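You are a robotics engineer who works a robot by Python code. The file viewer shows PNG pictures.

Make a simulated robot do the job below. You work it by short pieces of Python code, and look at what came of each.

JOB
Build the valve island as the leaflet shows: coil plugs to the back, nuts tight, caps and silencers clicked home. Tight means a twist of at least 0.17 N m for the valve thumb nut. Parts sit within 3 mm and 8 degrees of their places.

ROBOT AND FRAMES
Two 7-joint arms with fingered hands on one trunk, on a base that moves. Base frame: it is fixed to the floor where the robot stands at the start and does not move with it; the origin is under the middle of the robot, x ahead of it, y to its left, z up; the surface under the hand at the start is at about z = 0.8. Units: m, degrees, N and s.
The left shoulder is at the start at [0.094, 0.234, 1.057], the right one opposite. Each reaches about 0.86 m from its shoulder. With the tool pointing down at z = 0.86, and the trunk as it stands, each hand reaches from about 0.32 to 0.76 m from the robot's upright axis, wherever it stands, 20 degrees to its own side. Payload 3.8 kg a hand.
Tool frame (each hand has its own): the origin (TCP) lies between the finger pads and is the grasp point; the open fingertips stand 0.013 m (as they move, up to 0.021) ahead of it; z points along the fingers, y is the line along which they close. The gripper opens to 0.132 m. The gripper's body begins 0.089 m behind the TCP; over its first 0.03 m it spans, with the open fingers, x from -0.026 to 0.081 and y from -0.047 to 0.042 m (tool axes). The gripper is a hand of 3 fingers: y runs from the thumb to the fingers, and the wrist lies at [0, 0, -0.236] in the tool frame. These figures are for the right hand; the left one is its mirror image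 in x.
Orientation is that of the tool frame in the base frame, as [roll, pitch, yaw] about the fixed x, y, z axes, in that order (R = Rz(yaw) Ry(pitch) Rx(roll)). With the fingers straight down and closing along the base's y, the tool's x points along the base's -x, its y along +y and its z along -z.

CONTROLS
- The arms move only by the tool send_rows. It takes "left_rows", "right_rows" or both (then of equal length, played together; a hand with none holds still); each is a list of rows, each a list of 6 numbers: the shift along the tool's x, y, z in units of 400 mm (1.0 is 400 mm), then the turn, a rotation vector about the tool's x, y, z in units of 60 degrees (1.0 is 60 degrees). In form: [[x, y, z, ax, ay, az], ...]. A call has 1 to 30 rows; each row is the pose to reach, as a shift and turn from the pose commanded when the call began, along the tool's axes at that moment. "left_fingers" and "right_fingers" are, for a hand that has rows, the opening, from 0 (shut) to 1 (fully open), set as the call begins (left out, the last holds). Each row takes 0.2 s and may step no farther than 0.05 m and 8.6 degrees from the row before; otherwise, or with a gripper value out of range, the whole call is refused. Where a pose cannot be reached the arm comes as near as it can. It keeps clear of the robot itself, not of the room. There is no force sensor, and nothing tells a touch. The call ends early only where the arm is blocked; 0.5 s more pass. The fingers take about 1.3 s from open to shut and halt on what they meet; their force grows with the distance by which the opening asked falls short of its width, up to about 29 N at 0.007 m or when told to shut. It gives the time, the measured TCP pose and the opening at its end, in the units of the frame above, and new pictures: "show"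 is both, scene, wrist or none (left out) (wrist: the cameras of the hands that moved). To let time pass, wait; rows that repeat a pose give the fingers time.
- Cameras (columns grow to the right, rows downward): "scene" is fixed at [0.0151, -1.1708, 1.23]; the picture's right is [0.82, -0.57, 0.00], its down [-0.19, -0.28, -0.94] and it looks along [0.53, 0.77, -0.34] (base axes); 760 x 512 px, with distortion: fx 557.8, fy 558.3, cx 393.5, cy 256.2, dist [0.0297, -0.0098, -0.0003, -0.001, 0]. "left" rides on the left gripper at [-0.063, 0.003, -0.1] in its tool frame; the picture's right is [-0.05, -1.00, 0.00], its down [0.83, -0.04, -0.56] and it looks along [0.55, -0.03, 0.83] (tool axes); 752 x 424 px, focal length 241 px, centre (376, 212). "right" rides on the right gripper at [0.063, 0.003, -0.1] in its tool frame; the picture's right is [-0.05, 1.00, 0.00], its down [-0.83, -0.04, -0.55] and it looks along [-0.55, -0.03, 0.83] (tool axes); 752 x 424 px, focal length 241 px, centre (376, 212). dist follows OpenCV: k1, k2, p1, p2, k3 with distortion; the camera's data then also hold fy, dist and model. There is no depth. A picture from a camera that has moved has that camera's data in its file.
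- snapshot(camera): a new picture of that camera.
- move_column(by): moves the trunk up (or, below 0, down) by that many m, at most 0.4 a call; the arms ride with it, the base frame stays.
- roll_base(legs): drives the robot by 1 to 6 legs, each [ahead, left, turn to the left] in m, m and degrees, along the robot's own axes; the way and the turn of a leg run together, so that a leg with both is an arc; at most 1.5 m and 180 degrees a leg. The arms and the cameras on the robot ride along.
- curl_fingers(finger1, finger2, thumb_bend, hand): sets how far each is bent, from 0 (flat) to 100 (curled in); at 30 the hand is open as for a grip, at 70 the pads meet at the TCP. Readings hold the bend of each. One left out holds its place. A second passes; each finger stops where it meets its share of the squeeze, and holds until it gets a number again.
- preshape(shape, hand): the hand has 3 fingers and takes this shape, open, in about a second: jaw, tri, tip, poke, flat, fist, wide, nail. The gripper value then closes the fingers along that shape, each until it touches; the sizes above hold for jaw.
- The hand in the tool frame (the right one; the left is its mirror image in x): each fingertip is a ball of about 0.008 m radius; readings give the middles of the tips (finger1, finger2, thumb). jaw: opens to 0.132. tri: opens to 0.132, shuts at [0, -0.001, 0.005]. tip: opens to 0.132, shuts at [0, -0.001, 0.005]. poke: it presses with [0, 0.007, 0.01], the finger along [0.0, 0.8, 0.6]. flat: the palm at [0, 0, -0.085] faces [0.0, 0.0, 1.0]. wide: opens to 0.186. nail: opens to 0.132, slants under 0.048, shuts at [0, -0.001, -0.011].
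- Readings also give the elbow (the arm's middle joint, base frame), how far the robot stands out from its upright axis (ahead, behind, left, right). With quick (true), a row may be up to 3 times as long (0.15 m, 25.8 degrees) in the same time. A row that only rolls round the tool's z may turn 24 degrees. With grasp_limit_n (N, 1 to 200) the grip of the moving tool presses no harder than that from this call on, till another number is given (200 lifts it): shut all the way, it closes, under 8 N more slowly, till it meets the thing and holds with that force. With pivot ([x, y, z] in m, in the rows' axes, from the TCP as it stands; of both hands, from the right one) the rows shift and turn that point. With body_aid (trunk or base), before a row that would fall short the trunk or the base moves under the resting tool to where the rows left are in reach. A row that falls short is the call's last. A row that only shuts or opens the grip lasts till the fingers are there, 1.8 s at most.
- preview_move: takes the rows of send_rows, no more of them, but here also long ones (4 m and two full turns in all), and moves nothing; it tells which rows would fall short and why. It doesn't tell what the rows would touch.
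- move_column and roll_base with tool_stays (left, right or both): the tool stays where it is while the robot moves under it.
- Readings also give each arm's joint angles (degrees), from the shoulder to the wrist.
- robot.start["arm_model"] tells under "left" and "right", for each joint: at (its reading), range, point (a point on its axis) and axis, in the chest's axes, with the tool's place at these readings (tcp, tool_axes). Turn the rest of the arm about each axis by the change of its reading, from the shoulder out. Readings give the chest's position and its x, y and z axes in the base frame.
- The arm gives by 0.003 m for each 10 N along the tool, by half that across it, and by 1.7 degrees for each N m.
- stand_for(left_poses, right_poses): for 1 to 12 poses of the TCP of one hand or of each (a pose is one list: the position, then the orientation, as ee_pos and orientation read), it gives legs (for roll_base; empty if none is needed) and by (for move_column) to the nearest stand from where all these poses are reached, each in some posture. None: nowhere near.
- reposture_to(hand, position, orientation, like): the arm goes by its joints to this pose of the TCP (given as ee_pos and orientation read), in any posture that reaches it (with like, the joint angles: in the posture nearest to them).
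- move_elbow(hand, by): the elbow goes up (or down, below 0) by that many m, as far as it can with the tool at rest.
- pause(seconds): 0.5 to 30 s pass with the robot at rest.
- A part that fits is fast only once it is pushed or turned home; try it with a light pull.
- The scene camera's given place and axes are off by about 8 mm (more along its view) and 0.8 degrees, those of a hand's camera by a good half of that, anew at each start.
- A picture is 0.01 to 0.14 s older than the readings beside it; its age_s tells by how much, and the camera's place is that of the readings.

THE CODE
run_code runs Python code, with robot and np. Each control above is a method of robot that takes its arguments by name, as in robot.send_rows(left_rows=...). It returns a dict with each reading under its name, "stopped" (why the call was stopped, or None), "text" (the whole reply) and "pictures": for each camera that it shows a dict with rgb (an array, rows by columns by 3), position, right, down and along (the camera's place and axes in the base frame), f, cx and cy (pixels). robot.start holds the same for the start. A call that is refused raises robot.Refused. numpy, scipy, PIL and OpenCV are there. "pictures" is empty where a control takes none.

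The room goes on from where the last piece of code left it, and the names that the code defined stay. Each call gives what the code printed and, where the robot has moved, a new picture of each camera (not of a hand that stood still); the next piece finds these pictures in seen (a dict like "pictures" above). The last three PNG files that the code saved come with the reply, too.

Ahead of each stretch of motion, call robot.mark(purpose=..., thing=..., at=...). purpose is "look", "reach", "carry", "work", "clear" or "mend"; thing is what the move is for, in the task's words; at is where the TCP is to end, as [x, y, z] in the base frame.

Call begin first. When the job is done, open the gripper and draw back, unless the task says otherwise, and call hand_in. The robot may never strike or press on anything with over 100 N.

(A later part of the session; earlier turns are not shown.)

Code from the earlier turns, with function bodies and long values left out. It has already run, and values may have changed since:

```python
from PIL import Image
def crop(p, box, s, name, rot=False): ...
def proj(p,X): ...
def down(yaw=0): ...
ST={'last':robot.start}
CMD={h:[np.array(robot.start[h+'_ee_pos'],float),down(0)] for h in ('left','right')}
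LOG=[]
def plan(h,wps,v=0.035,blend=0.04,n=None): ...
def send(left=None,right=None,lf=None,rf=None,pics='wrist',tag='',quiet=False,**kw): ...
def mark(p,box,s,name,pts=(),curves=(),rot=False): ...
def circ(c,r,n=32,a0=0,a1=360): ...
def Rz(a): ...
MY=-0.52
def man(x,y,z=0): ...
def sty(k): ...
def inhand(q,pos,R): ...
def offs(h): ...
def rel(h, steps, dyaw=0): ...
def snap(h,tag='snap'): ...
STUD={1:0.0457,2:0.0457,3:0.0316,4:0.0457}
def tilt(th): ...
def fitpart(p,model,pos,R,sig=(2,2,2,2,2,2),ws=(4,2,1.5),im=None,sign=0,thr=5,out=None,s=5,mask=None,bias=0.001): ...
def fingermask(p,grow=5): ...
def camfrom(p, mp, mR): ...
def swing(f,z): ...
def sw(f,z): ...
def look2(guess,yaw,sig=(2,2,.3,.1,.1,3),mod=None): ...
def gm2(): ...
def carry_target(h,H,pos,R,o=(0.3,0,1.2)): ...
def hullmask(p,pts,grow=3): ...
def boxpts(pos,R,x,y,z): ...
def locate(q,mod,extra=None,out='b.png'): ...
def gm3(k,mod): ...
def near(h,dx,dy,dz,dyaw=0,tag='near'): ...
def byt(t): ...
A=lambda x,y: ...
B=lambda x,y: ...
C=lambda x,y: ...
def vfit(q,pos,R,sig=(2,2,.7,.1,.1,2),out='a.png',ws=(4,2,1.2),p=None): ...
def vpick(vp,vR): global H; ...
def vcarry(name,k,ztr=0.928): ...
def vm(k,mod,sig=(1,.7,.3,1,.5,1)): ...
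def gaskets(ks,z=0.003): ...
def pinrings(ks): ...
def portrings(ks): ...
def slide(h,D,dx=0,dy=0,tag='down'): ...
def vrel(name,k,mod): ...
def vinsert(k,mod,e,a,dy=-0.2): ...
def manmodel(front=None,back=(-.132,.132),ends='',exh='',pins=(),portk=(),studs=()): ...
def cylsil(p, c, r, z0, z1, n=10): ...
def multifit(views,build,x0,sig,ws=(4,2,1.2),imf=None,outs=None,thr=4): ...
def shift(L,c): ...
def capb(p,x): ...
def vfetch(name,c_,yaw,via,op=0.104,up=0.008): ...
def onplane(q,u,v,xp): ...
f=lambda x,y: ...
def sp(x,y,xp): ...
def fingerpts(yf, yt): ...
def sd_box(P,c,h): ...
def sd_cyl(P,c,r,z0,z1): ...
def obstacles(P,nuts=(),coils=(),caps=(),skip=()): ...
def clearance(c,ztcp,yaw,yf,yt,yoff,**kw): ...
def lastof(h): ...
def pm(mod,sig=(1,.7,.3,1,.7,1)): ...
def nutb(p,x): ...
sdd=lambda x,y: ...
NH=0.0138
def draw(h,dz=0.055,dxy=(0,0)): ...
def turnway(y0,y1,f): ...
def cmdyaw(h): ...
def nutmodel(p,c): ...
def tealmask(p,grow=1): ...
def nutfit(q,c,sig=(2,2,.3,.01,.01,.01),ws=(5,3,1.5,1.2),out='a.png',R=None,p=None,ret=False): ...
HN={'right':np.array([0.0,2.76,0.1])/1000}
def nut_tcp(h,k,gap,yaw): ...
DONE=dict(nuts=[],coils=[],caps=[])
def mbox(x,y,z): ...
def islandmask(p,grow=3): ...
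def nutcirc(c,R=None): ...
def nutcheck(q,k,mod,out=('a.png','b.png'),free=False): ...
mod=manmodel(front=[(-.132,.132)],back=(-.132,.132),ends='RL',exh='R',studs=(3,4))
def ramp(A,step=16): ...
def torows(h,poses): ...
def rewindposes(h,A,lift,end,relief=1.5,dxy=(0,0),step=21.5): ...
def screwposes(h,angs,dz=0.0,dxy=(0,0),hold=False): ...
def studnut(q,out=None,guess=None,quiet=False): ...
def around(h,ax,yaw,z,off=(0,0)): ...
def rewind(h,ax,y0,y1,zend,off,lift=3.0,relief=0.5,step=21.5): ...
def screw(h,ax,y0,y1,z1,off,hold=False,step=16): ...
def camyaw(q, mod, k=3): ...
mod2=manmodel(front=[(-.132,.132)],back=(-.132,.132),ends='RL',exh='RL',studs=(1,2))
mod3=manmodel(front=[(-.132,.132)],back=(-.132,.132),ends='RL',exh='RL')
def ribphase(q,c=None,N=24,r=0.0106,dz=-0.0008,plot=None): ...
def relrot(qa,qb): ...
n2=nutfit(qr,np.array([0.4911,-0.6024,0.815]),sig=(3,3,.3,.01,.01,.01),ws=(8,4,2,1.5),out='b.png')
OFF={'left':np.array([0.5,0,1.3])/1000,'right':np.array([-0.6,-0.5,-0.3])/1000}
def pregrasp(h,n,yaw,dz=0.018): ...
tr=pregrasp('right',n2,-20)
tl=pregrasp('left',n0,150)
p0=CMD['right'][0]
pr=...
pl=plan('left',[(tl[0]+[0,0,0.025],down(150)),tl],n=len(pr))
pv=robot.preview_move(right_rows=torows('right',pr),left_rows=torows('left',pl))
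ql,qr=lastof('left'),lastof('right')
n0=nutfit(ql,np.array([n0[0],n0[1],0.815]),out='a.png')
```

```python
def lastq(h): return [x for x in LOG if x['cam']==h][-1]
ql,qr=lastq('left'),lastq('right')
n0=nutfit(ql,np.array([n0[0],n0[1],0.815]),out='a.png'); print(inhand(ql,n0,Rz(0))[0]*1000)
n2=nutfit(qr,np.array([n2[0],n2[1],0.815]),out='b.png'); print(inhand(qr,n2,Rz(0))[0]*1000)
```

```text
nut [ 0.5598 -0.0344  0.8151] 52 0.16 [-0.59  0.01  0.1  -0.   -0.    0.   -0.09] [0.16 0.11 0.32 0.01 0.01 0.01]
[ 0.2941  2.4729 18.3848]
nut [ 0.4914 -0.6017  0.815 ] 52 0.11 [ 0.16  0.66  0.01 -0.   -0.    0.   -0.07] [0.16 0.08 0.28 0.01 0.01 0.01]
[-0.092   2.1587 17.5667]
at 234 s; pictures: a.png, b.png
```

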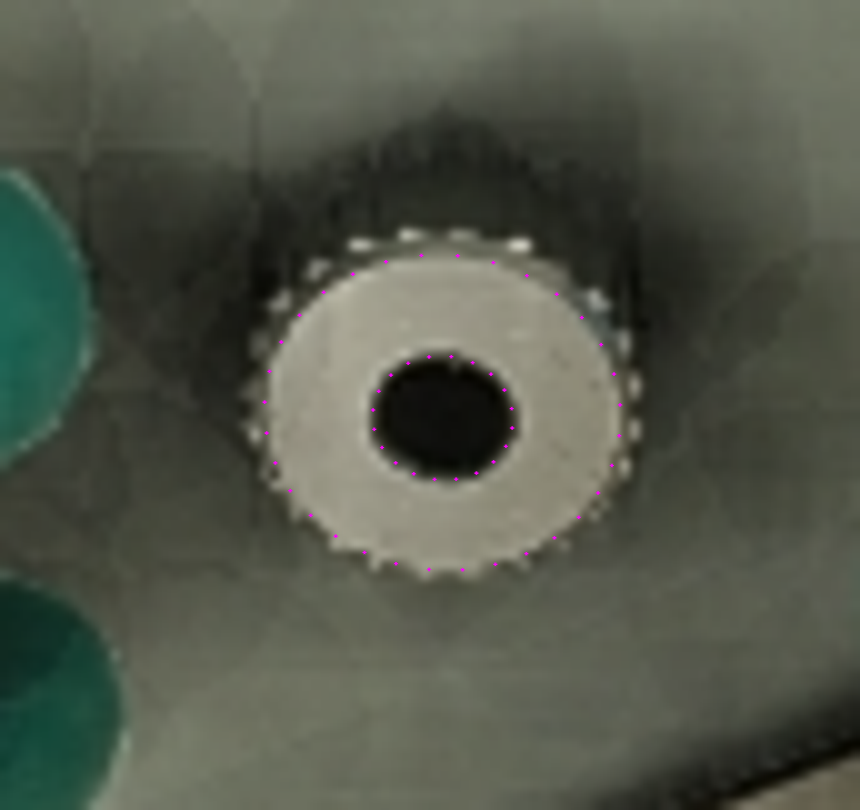

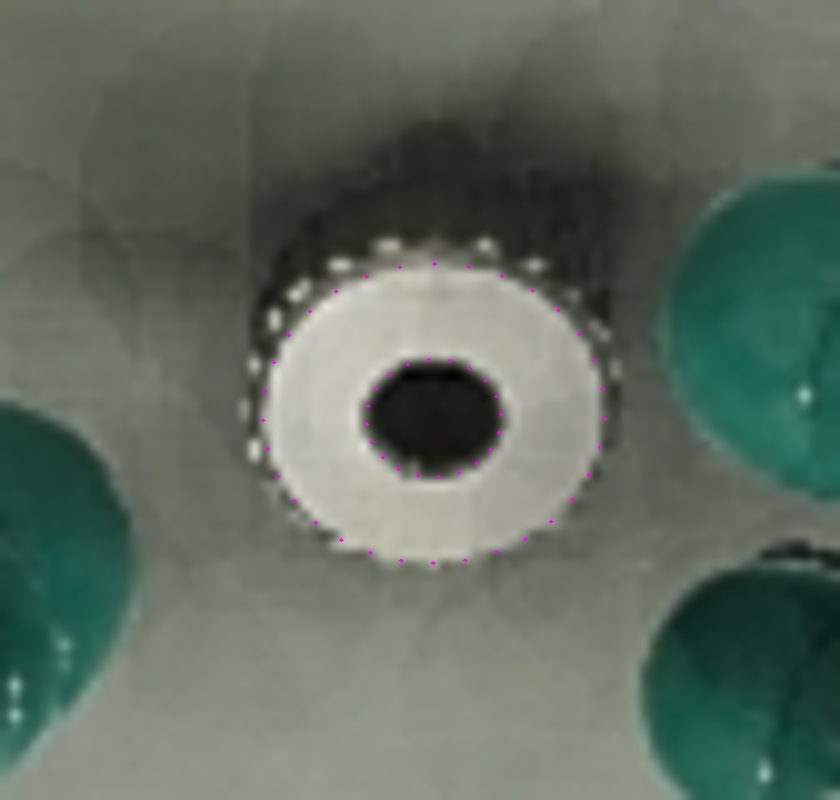

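```python
def sinkto(h,q,n,want=(0,2.5,0.5)):
    d=CMD[h][1].apply(inhand(q,n,Rz(0))[0]*1000-np.array(want))
    return rel(h,[(d[0]*a,d[1]*a,d[2]*b) for a,b in [(.5,.35),(.9,.7),(1,.92),(1,1)]])
pl=sinkto('left',ql,n0); pr=sinkto('right',qr,n2)
robot.mark(purpose='reach',thing='thumb nut',at=list(pl[-1][0]))
r=send(left=pl,right=pr,tag='n_at',quiet=True); print(offs('left'),offs('right'))
ql,qr=lastq('left'),lastq('right')
n0=nutfit(ql,n0,out=None); a=inhand(ql,n0,Rz(0))[0]*1000; print(a)
n2=nutfit(qr,n2,out=None); b=inhand(qr,n2,Rz(0))[0]*1000; print(b)
if all(np.abs(v-[0,2.5,0.5]).max()<1.6 for v in (a,b)):
    r=send(left=[tuple(CMD['left'])],right=[tuple(CMD['right'])],lf=0,rf=0,grasp_limit_n=16,tag='n_grip'); print(r['left_fingertips'],r['right_fingertips'])
    ql,qr=lastq('left'),lastq('right')
    n0=nutfit(ql,n0,out='a.png'); print(inhand(ql,n0,Rz(0))[0]*1000)
    n2=nutfit(qr,n2,out='b.png'); print(inhand(qr,n2,Rz(0))[0]*1000)
```

```text
(array([-0.1484, -0.0906,  0.6777]), array([ 0.0253, -0.2803, -0.1266])) (array([-0.3795, -0.3575, -0.9914]), array([0.2031, 0.0343, 0.084 ]))
nut [ 0.5595 -0.0346  0.8156] 52 0.15 [-0.3  -0.12  0.5  -0.   -0.   -0.   -0.05] [0.29 0.2  0.55 0.01 0.01 0.01]
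[-0.6174  2.4633 -0.8304]
nut [ 0.491  -0.6022  0.8152] 52 0.11 [-0.46 -0.49  0.14 -0.   -0.    0.   -0.02] [0.21 0.09 0.33 0.01 0.01 0.01]
[0.7478 2.5712 0.064 ]
left pos [ 0.5604 -0.0323  0.8146] ori [-179.8, -0.2, -30.0] err mm [-1.   0.1  0.8] deg [ 0.07 -0.27  0.  ] gap 0.0129 J [127.2, 30.8, -94.0, 71.6, -74.9, 77.3, 125.3]
right pos [ 0.4898 -0.6044  0.8155] ori [179.8, -0.2, 160.1] err mm [-1.2  0.2 -0.7] deg [0.26 0.12 0.1 ] gap 0.0107 J [92.0, 99.2, -77.0, 69.3, 106.8, -78.8, -78.5]
t 237.2 stopped None chest [0.0468, -0.0003, 1.0493]
[[-0.0118, 0.0144, 0.0051], [0.0125, 0.0141, 0.0048], [-0.0001, -0.0146, 0.0035]] [[0.012, 0.0138, 0.0049], [-0.0123, 0.0134, 0.0067], [0.0, -0.0135, 0.0041]]
nut [ 0.5594 -0.0348  0.8158] 46 0.18 [-0.05 -0.22  0.19  0.   -0.    0.   -0.11] [0.2  0.15 0.38 0.01 0.01 0.01]
[-0.4751  2.9223 -1.3445]
nut [ 0.4905 -0.6019  0.8153] 47 0.16 [-0.47  0.31  0.16 -0.   -0.    0.   -0.09] [0.22 0.1  0.36 0.01 0.01 0.01]
[ 1.1717  2.5213 -0.2079]
at 237 s; pictures: scene, right, left, a.png, b.png
```

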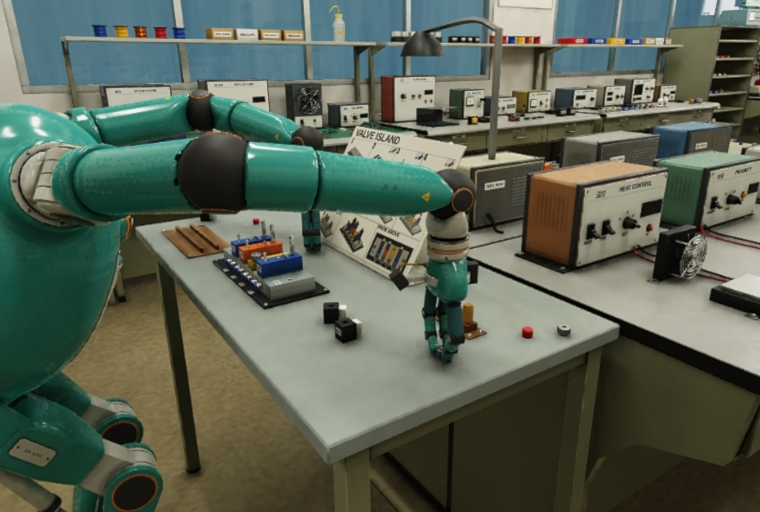

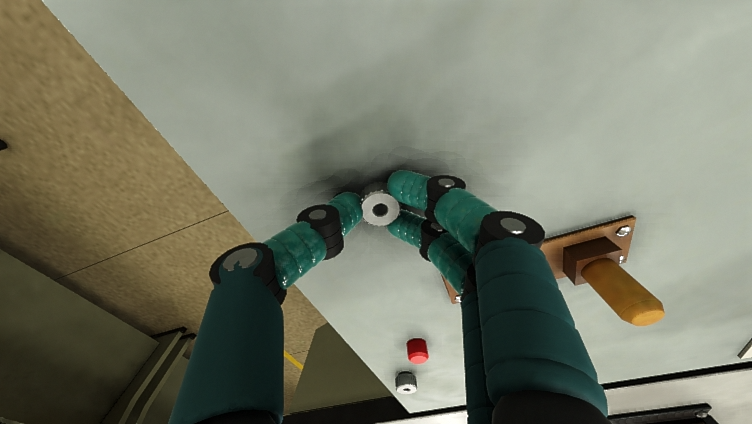

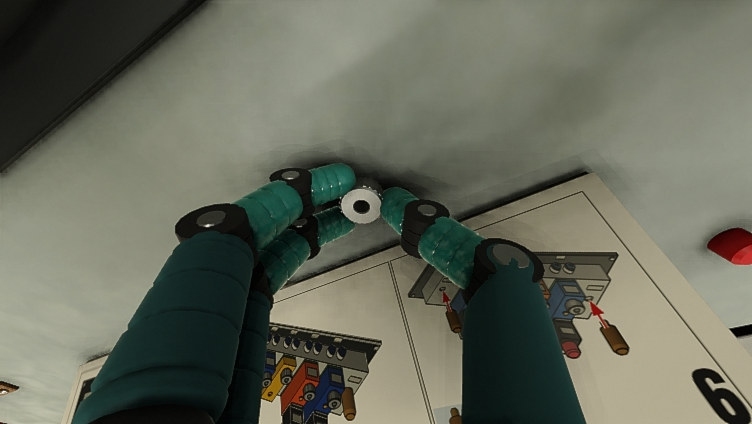

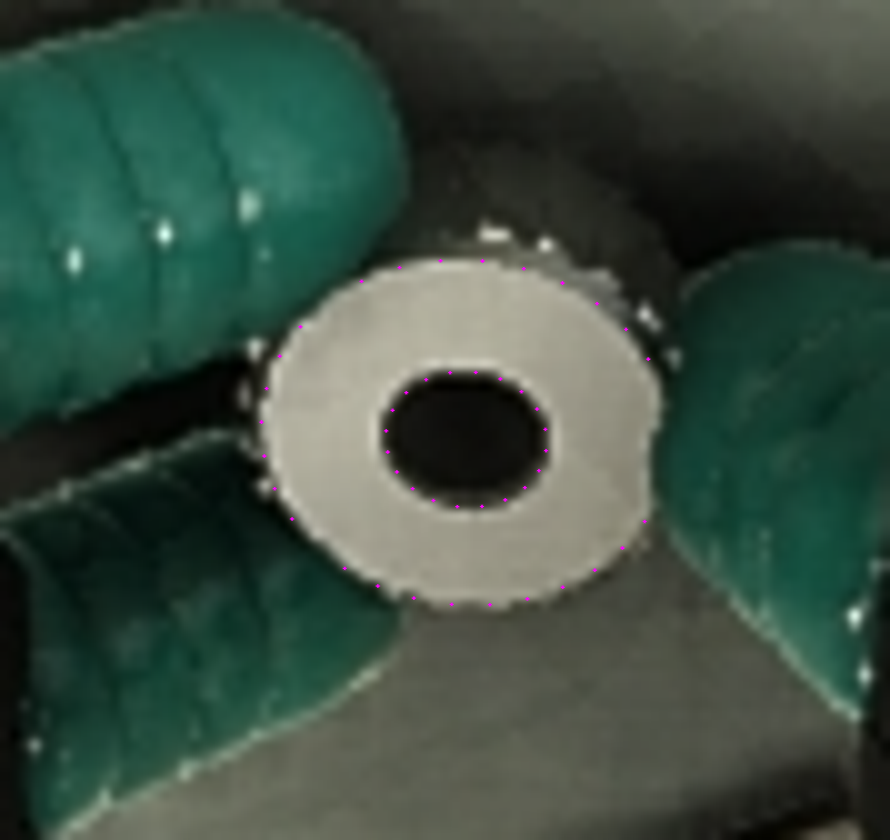

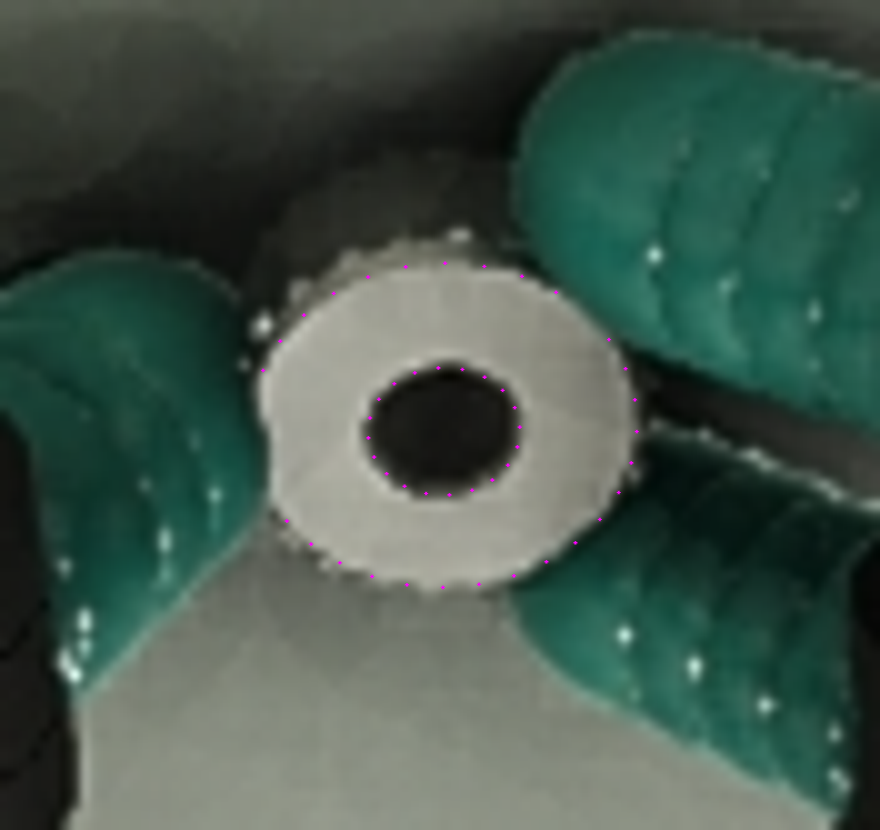

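```python
h='left'; HN['left']=np.array([-0.25,2.9,-0.9])/1000; HN['right']=np.array([0.9,2.5,0.2])/1000
tp,tR=nut_tcp(h,1,0.022,162); tp=tp-np.array([0.2,0,1.2])/1000; p0=CMD[h][0]
ps=plan(h,[(p0+[-0.012,0,0.075],down(150)),(np.array([0.475,-0.045,0.948]),down(156)),(tp+[0.004,0,0.03],down(162)),(tp,tR)],v=0.04,blend=0.04)
for p_,R_ in ps: print(np.round(p_,3),round((R_*down(0).inv()).as_euler('xyz',degrees=True)[2]))
pv=robot.preview_move(left_rows=torows(h,ps)); print(pv['text'])
if 'every row is in reach' in pv['text']:
    robot.mark(purpose='carry',thing='thumb nut',at=list(tp))
    r=send(left=ps,tag='n_above'); print(offs(h)); print(r['text'].split('\n')[-8:])
    modL=manmodel(front=[(-.132,.132)],back=(-.132,.132),ends='RL',exh='L',studs=(1,2))
    q=LOG[-1]; pc,c=nutcheck(q,1,modL)
    cur=[proj(pc,man(-.028,sty(k),STUD[k]-dz)+circ((0,0,0),rr,17,0,382)[0]) for k in (1,2) for rr,dz in((.002,0),(.003,.001))]
    mark(pc,(250,120,420,250),7,'c.png',curves=cur)
```

```text
[ 0.559 -0.032  0.829] 150
[ 0.553 -0.033  0.86 ] 150
[ 0.536 -0.035  0.896] 151
[ 0.508 -0.039  0.922] 153
[ 0.474 -0.045  0.941] 156
[ 0.436 -0.052  0.946] 158
[ 0.405 -0.058  0.944] 160
[ 0.385 -0.062  0.937] 161
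[ 0.376 -0.063  0.927] 162
[ 0.374 -0.063  0.92 ] 162
[ 0.374 -0.063  0.916] 162
[ 0.374 -0.063  0.914] 162
every row is in reach
left fingertips at the last pose, as now bent (base frame): [[0.358, -0.073, 0.91], [0.381, -0.08, 0.91], [0.378, -0.05, 0.912]]
left pos [ 0.3748 -0.0638  0.9168] ori [179.8, 0.2, -18.3] err mm [ 1.2 -0.4  3.1] deg [-0.13  0.25 -0.3 ] gap 0.0125 J [143.7, 36.4, -88.6, 106.6, -65.4, 77.2, 168.5]
t 239.9 stopped None chest [0.0465, 0.001, 1.0493]
(array([0.9837, 0.6464, 2.9769]), array([-0.1035,  0.2366, -0.2008]))
['right_joint angles: [92.1, 99.3, -76.9, 69.3, 106.8, -78.9, -78.4]', 'right_elbow: [0.2029, -0.5359, 1.1016]', "left joints allow a turn about the tool's z of: [340.0, -20.0]", 'trunk travel left (down, up): [-0.35, 0.132]', 'robot x, y, heading: [-0.0012, 0.0031, -0.1]', 'stands out: [0.533, 0.28, 0.306, 0.664]', 'chest position: [0.0465, 0.001, 1.0493]', 'chest axes: [[0.874, 0.0, -0.4859], [0.0, 1.0, 0.0], [0.4859, 0.0, 0.874]]']
man 119 0.13 [-0.1   0.71  0.82  0.04 -0.01  0.    0.01] [0.12 0.09 0.24]
from grip: off [ 0.4725 -0.2361 22.4532]
nut [ 0.3732 -0.0663  0.9163] 44 0.19 [ 0.06  0.    0.09  0.   -0.   -0.   -0.13] [0.15 0.09 0.24 0.01 0.01 0.01]
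fit: off [ 0.5327 -0.2344 22.5465]
at 240 s; pictures: scene, left, b.png, a.png, c.png
```

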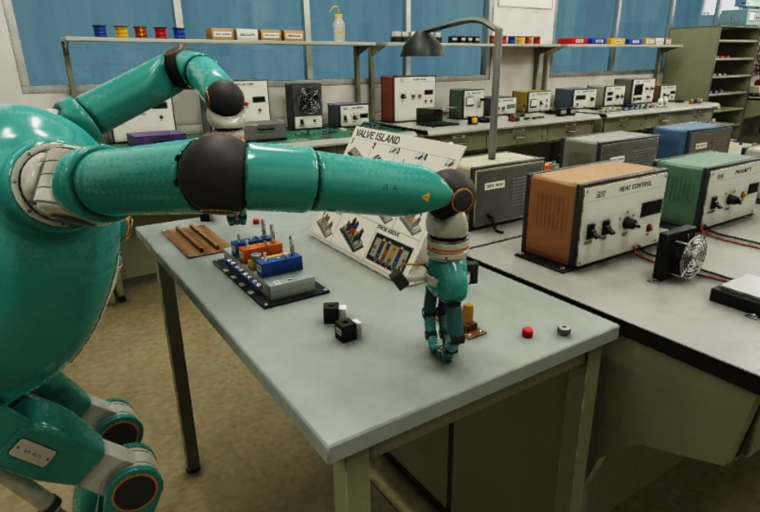

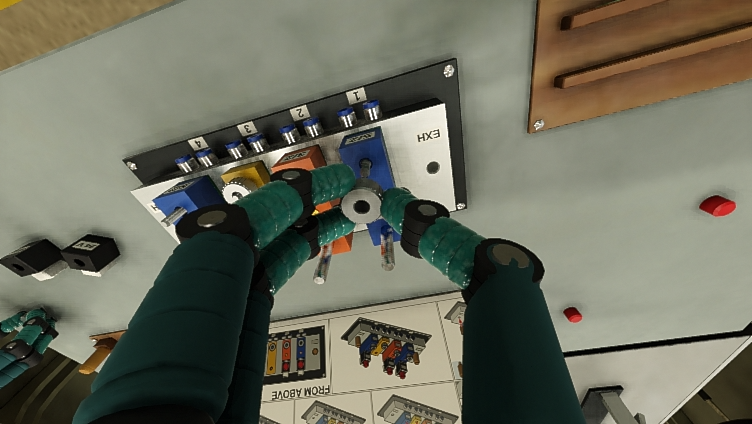

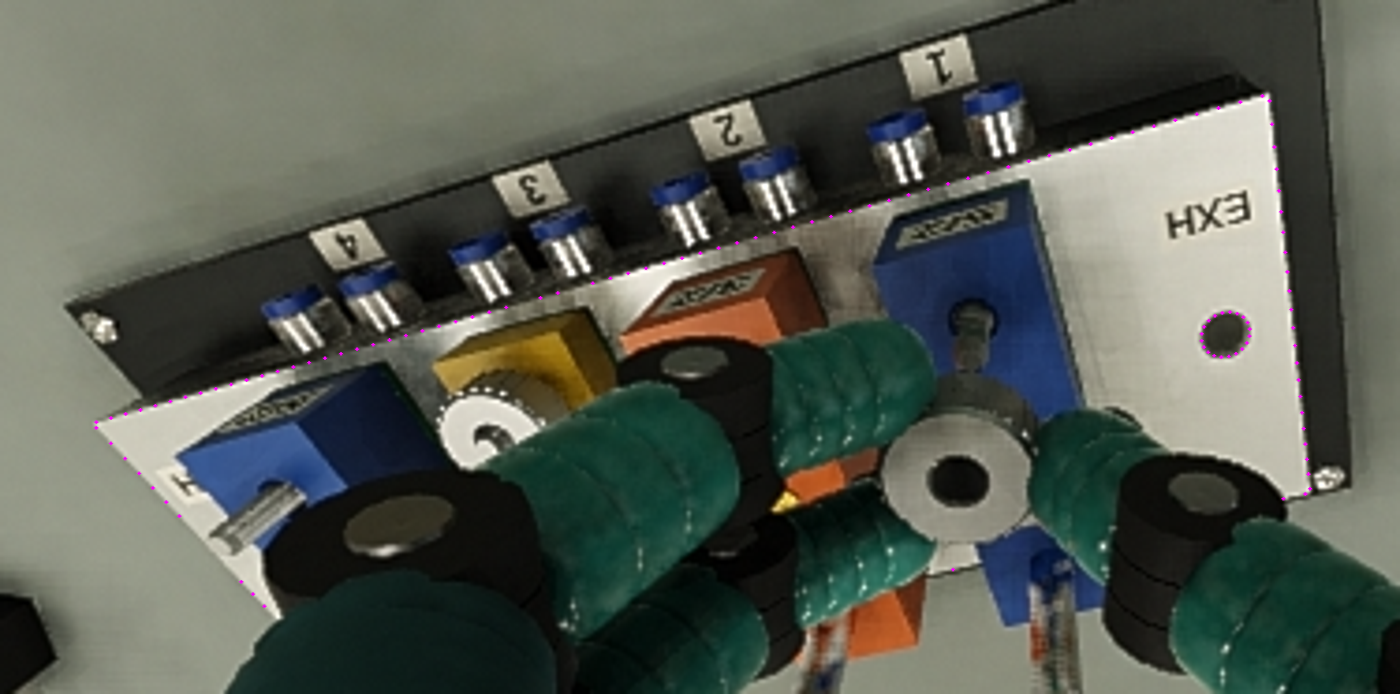

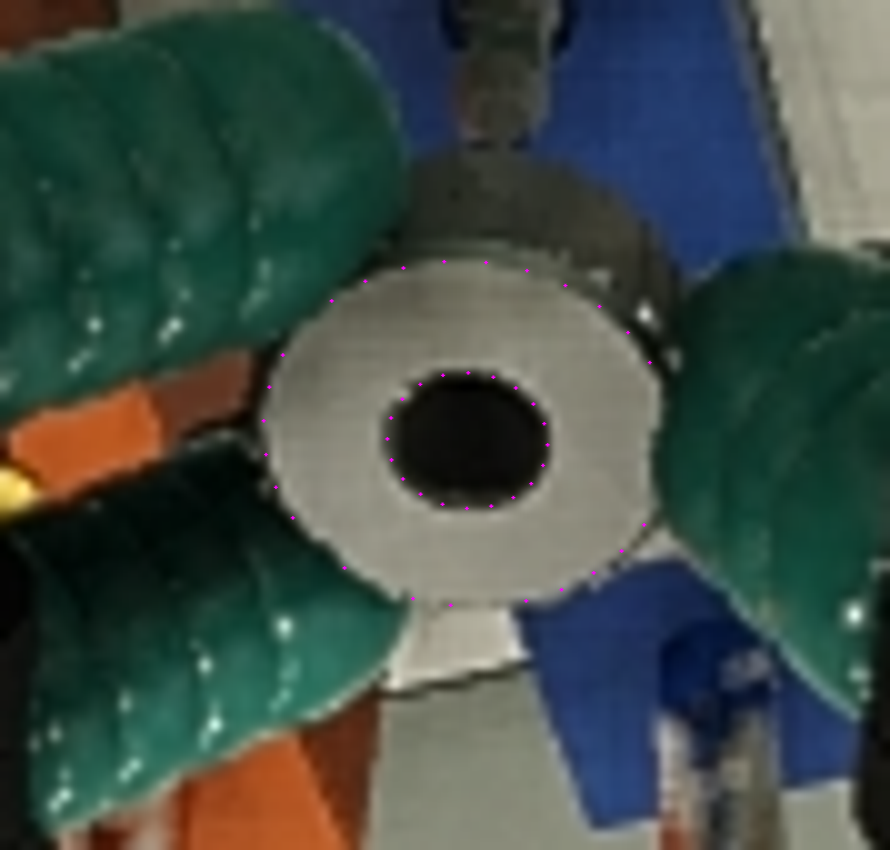

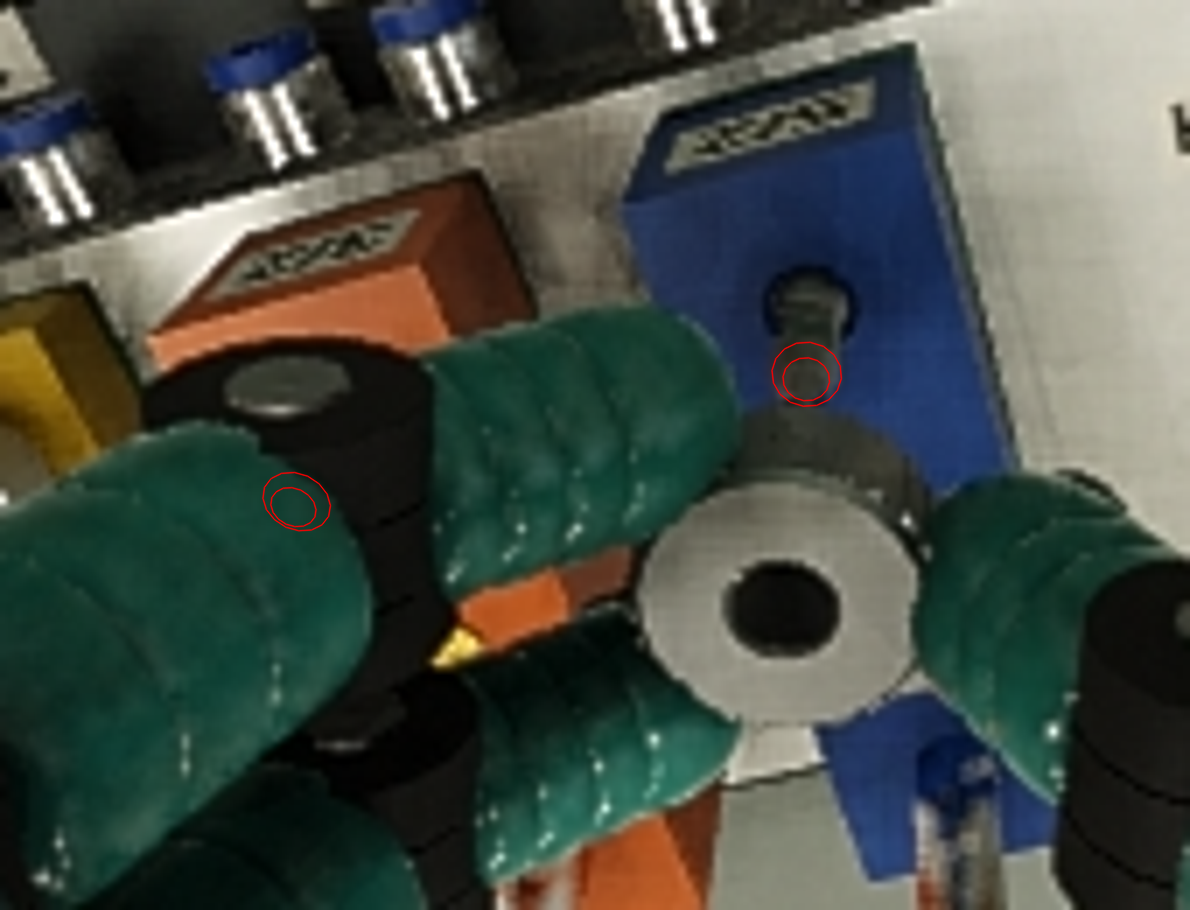

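```python
def nutoff(c,k): return Rz(MY).inv().apply(c-man(-.028,sty(k),STUD[k]+NH))*1000
robot.mark(purpose='carry',thing='thumb nut',at=list(CMD['left'][0]+[0,0,-0.036]))
r=near('left',-0.3,0.1,19.0,tag='n_near')
q=LOG[-1]; pc,c=nutcheck(q,1,modL,out=(None,None)); o=nutoff(c,1)
if np.hypot(o[0],o[1])<0.9:
    r=slide('left',o[2]+13.3+1.0,-0.6*o[0],-0.6*o[1],tag='n_on')
    q=LOG[-1]; pc,c=nutcheck(q,1,modL,out=(None,None)); SNG=[-0.5]; studnut(q)
crop(q,(320,160,400,240),12,'c.png')
```

```text
left pos [ 0.372  -0.0638  0.8965] ori [179.9, 0.1, -18.3] err mm [-1.3 -0.5  1.8] deg [-0.06  0.13 -0.3 ] gap 0.0125 J [142.2, 35.4, -89.9, 107.7, -67.6, 75.2, 169.8]
t 241.1 stopped None chest [0.0464, 0.001, 1.0493]
(array([-1.396 , -0.1342,  1.5728]), array([-0.0678,  0.1896, -0.2663]))
man 120 0.13 [-0.51  0.69  0.54  0.02 -0.01  0.03 -0.07] [0.12 0.09 0.19]
from grip: off [-1.5246 -1.3711  2.5247]
nut [ 0.3712 -0.0675  0.8964] 45 0.19 [ 0.04 -0.02  0.09  0.   -0.   -0.   -0.16] [0.15 0.09 0.24 0.01 0.01 0.01]
fit: off [-1.4879 -1.3902  2.616 ]
at 241 s; pictures: scene, left, c.png
```

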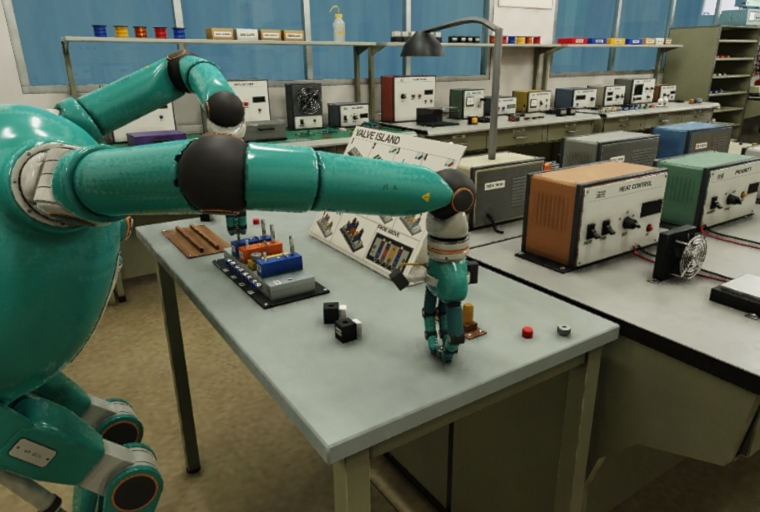

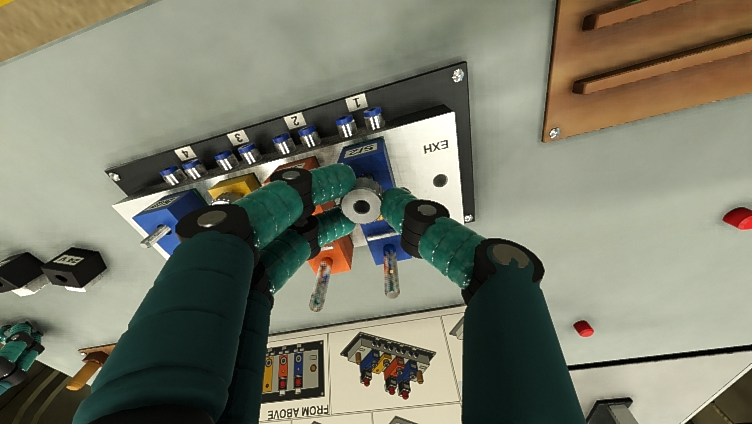

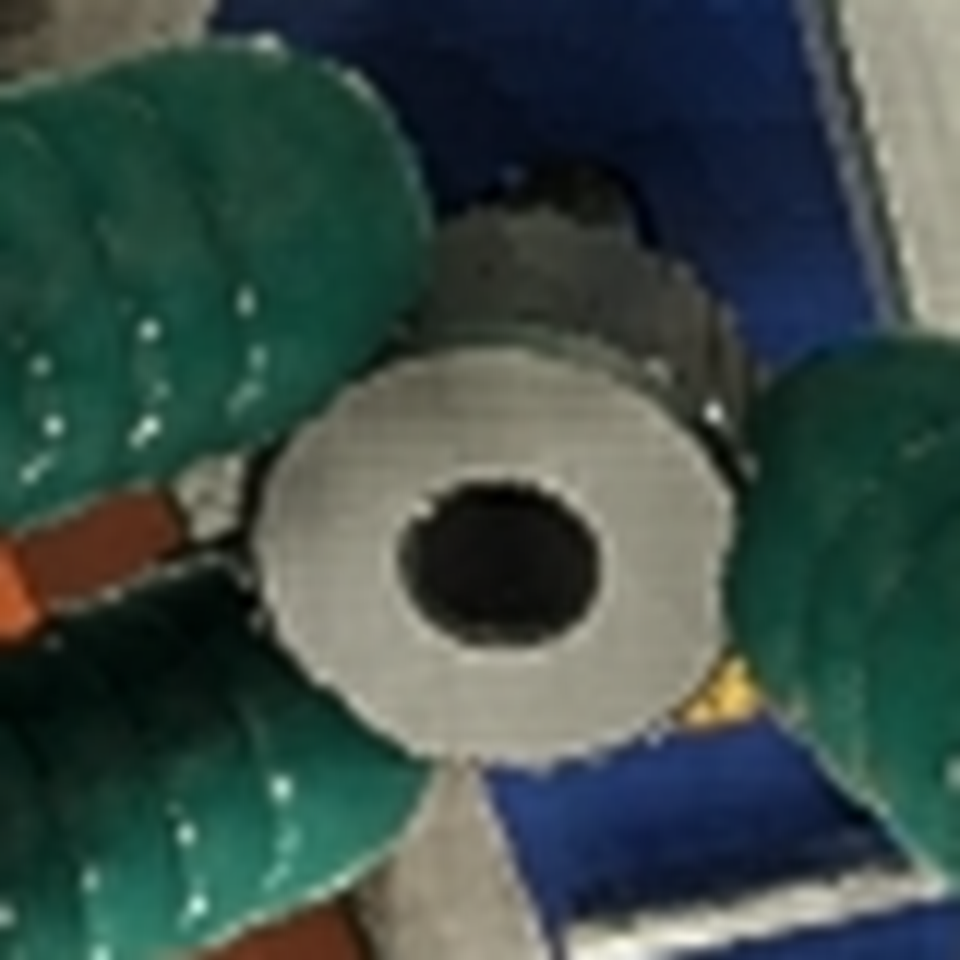

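```python
r=send(left=rel('left',[(0.6,0.6,-0.6),(1.0,1.0,-1.2)]),tag='n_near',quiet=True); print(offs('left'))
q=LOG[-1]; pc,c=nutcheck(q,1,modL,out=(None,None)); o=nutoff(c,1)
if np.hypot(o[0],o[1])<1.0:
    r=slide('left',o[2]+13.3+1.0,-0.5*o[0],-0.5*o[1],tag='n_on')
    q=LOG[-1]; pc,c=nutcheck(q,1,modL,out=(None,None)); SNG=[-0.5]; studnut(q)
crop(q,(320,160,400,240),12,'c.png')
```

```text
(array([-0.0728,  0.1771,  0.6695]), array([-0.1211,  0.1561, -0.2465]))
man 118 0.14 [-0.5   0.93  0.58  0.09 -0.01 -0.01 -0.04] [0.14 0.11 0.26]
from grip: off [0.2289 0.3368 0.5769]
nut [ 0.373  -0.0658  0.8945] 44 0.19 [ 0.05 -0.01  0.11 -0.   -0.   -0.   -0.14] [0.16 0.09 0.26 0.01 0.01 0.01]
fit: off [0.2832 0.3232 0.6844]
left pos [ 0.3739 -0.0623  0.8806] ori [179.7, 0.1, -18.3] err mm [-0.3  0.2  2.1] deg [-0.25  0.19 -0.3 ] gap 0.012 J [140.9, 35.1, -91.0, 108.2, -69.5, 73.8, 170.2]
t 243.3 stopped None chest [0.0461, 0.0008, 1.0494]
(array([-0.1683,  0.18  ,  2.439 ]), array([-0.234 ,  0.1453, -0.2814]))
man 110 0.14 [-0.35  0.75  0.89  0.07 -0.01  0.   -0.13] [0.13 0.11 0.25]
from grip: off [  0.1997  -0.3277 -13.1291]
nut [ 0.3729 -0.0661  0.8811] 46 0.18 [ 0.    0.29  0.4  -0.   -0.   -0.    0.  ] [0.32 0.15 0.54 0.01 0.01 0.01]
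fit: off [  0.2014  -0.0352 -12.729 ]
n_on nut [ 0.3725 -0.0654  0.882 ] in hand [-0.34  2.62 -1.31] 46 0.18 stud above nut -0.87 16 0.13
at 243 s; pictures: scene, left, c.png
```

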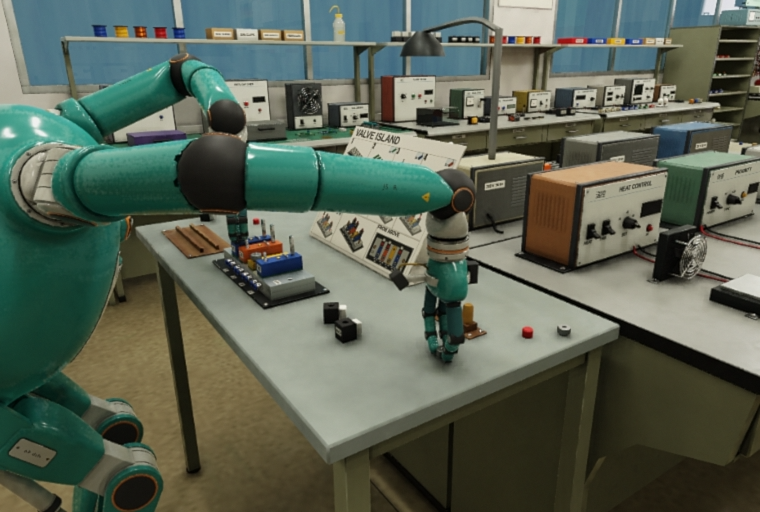

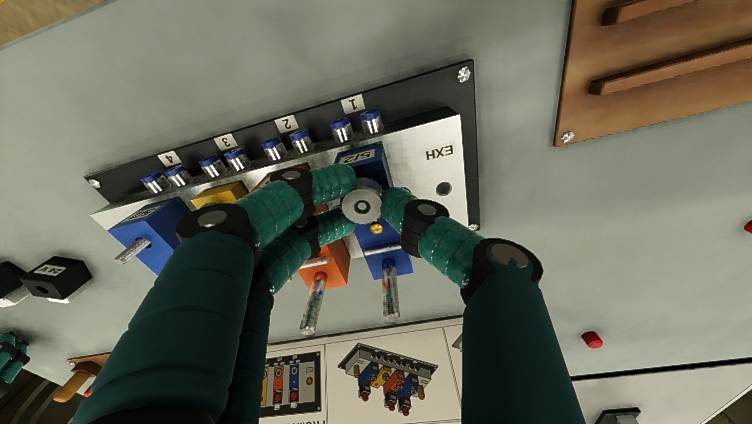

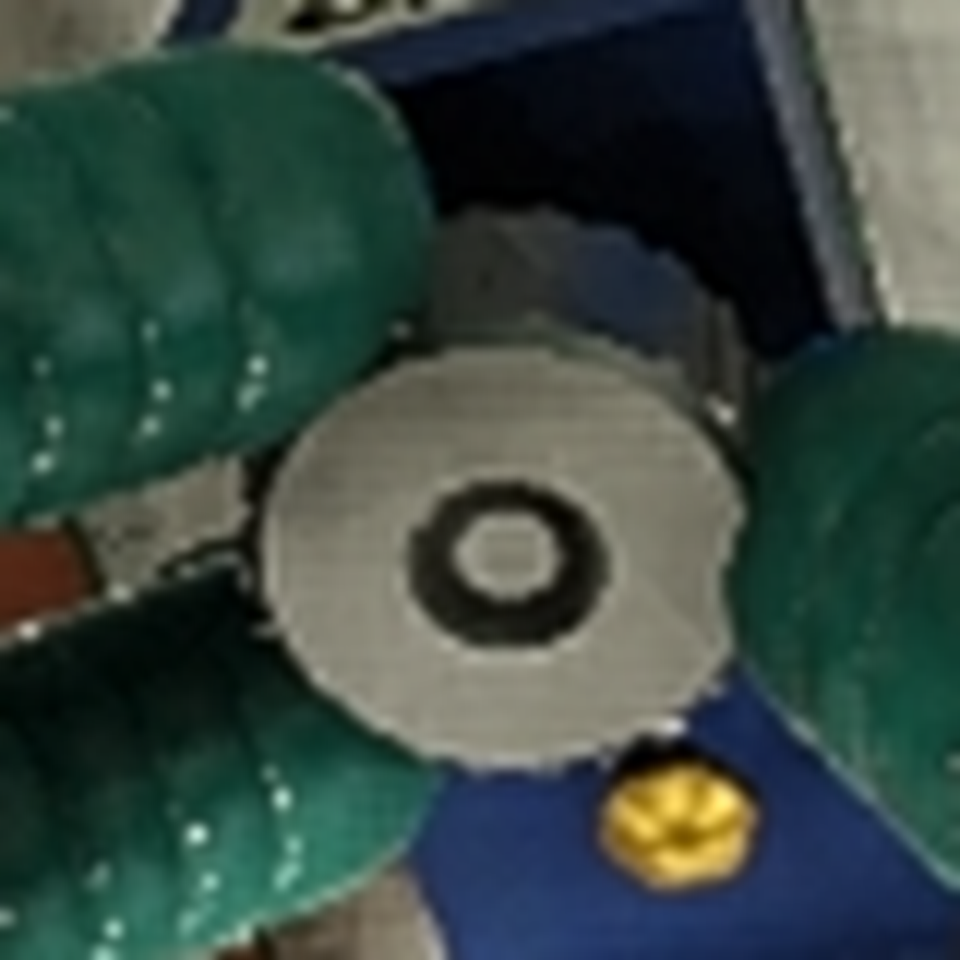

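```python
qs=[x for x in LOG if x['cam']=='right' and x['tag'] in('regrip','twist','rewind','lift','n_above')]
for x in qs: print(x['tag'],np.round(x['tool'][0],3),round((x['tool'][1]*down(0).inv()).as_euler('xyz',degrees=True)[2]))
def hexview(q,k,mod_):
    pc=camyaw(q,mod_)[2]; u=proj(pc,man(-0.003,sty(k),0.030)); box=(int(u[0]-20),int(u[1]-20),int(u[0]+20),int(u[1]+20))
    cur=[proj(pc,man(HX,sty(k),0.029+z)+circ((0,0,0),0.0035,25,0,375)[0]) for z in (0,HZ)]
    mark(pc,box,11,'/tmp/t.png',curves=cur); return np.array(Image.open('/tmp/t.png'))
HX,HZ=-0.003,0.002
reg=[x for x in qs if x['tag']=='regrip'][-1]; lif=[x for x in qs if x['tag']=='lift'][-1]; rw=[x for x in qs if x['tag']=='rewind'][-1]
ims=[hexview(reg,2,mod3),hexview(reg,4,mod3),hexview(lif,1,mod2),hexview(lif,4,mod2),hexview(rw,4,mod),hexview(rw,1,mod)]
Image.fromarray(np.vstack([np.hstack(ims[:3]),np.hstack(ims[3:])])).save('a.png')
```

```text
n_above [ 0.373 -0.16   0.903] 153
rewind [ 0.373 -0.157  0.867] 155
rewind [ 0.373 -0.161  0.866] 158
rewind [ 0.374 -0.16   0.864] 158
rewind [ 0.373 -0.159  0.863] 158
lift [ 0.372 -0.158  0.875] -172
regrip [ 0.371 -0.162  0.863] -80
twist [ 0.37  -0.162  0.863] -90
twist [ 0.371 -0.16   0.864] -109
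at 243 s; pictures: t.png, a.png
```

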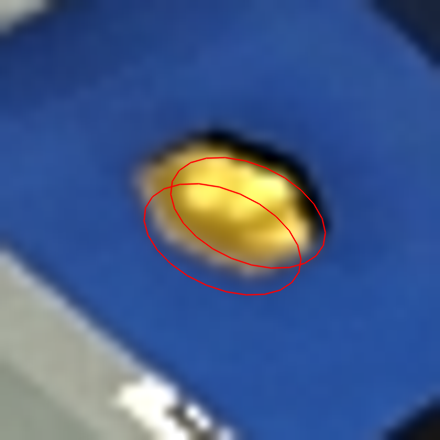

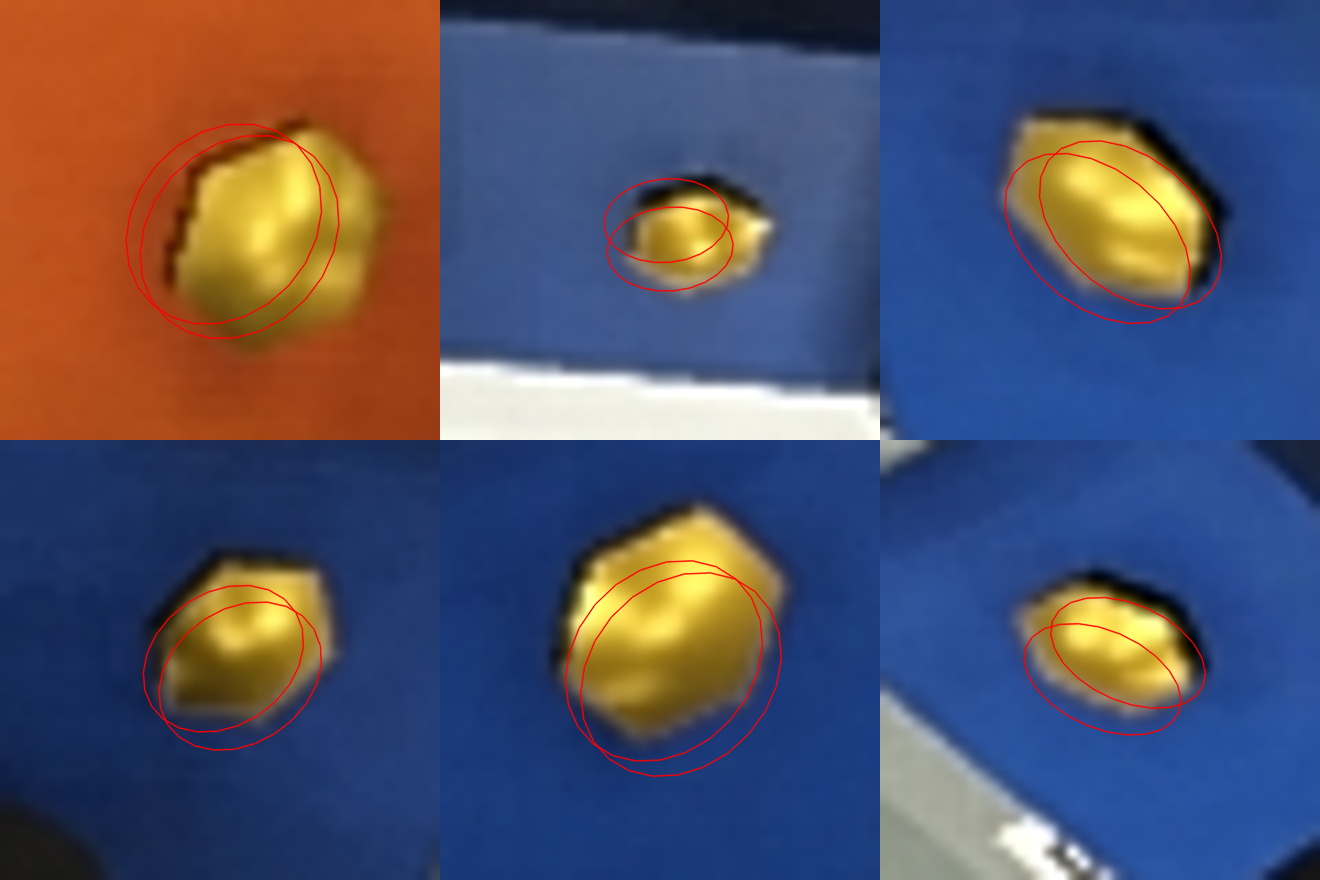

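```python
S=dict()
def nutstart(h,k,q,off,offz):
    c=studnut(q,quiet=True); S.clear(); S.update(h=h,k=k,cs=[c],tot=0.0,off=np.array(off,float),offz=offz,yaw=round(cmdyaw(h),3),z0=man(0,0,STUD[k])[2]+0.001,log=[])
def ztop(tot): return S['z0']+S.get('zb',0)-min(tot,1440)/360*0.001
def axis(): return np.mean(S['cs'],0)
def nutlook(tag):
    h=S['h']; q=LOG[-1]; SNG[0]=-0.8+min(S['tot'],1440)/360*0.95; c=studnut(q); S['cs'].append(c); v=inhand(q,c,Rz(0))[0]*1000; o=offs(h); r=ST['last']
    print('   tot',round(S['tot']),'offs',np.round(o[0],1),np.round(o[1],2),'tips',np.round(np.array(r[h+'_fingertips'])[:,1]*1000,1),'J7',r[h+'_joint angles'][-1],'t',r['time_s']); return v,o
def stroke(y1,hold=True,lim=None,step=20,zrel=0.3,press=0.0):
    h=S['h']; y0=S['yaw']; A=y0-y1
    z1=ztop(S['tot']+A)+(zrel-S['offz']-press)/1000 if hold else CMD[h][0][2]-A/360*0.001
    ps=screw(h,axis(),y0,y1,z1,S['off'],hold=hold,step=step)
    pv=robot.preview_move(**{h+'_rows':torows(h,ps)}); assert 'every row is in reach' in pv['text'],pv['text']
    robot.mark(purpose='work',thing='thumb nut',at=list(ps[-1][0]))
    kw={h:ps}; 
    if hold: kw[h[0]+'f']=0.0
    if lim: kw['grasp_limit_n']=lim
    r=send(**kw,tag='screw',quiet=True); assert not r['stopped']
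    S['tot']+=A; S['yaw']=y1; return nutlook('screw')
def windback(y1,zrel=0.3,gap=0.023,relief=0.3):
    h=S['h']; HN[h]=np.array([0,2.5,zrel])/1000
    ps=rewind(h,axis(),S['yaw'],y1,ztop(S['tot'])+(zrel-S['offz'])/1000,S['off'],relief=relief)
    pv=robot.preview_move(**{h+'_rows':torows(h,ps)}); assert 'every row is in reach' in pv['text'],pv['text']
    robot.mark(purpose='work',thing='thumb nut',at=list(ps[-1][0]))
    r=send(**{h:ps,h[0]+'f':gap},tag='rewind',quiet=True); assert not r['stopped']
    S['yaw']=y1; v,o=nutlook('rewind'); assert abs(v[0])<2.6 and abs(v[1]-2.5)<2.6, v
    HN[h]=np.array([0.5*v[0],2.5+0.5*(v[1]-2.5),zrel])/1000
    if np.hypot(*HN[h][:2])>0.0027: HN[h][:2]*=0.0027/np.hypot(*HN[h][:2])
    return v,o
HN['left']=np.array([-0.3,2.6,-1.3])/1000
nutstart('left',1,LOG[-1],(-0.3,0.1),1.2); S['zb']=0.0008
stroke(-172,hold=False)
crop(LOG[-1],(320,160,400,240),8,'a.png')
windback(163,relief=1.2)
crop(LOG[-1],(320,160,400,240),8,'b.png')
stroke(-172)
crop(LOG[-1],(320,160,400,240),8,'c.png')
```

```text
screw nut [ 0.3723 -0.0662  0.8809] in hand [-0.29  2.3  -1.51] 47 0.17 stud above nut -0.02 16 0.07
   tot 334 offs [-0.1 -0.5  2.3] [-0.14  0.12  0.11] tips [ 14.4  12.3 -14.1] J7 -158.0 t 247.3
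rewind nut [ 0.3723 -0.0651  0.8815] in hand [-0.21  2.42  0.21] 52 0.16 stud above nut -0.04 16 0.13
   tot 334 offs [0.4 0.9 1.9] [ 0.13 -0.24  0.2 ] tips [ 19.7  18.7 -19.8] J7 171.4 t 251.7
screw nut [ 0.3728 -0.0656  0.8804] in hand [0.2  2.69 0.19] 43 0.15 stud above nut 0.86 16 0.09
   tot 669 offs [-0.2  0.3  1.6] [ 0.03 -0.07 -0.  ] tips [ 13.8  13.5 -13.7] J7 -157.8 t 256.7
at 257 s; pictures: scene, left, a.png, b.png, c.png
```

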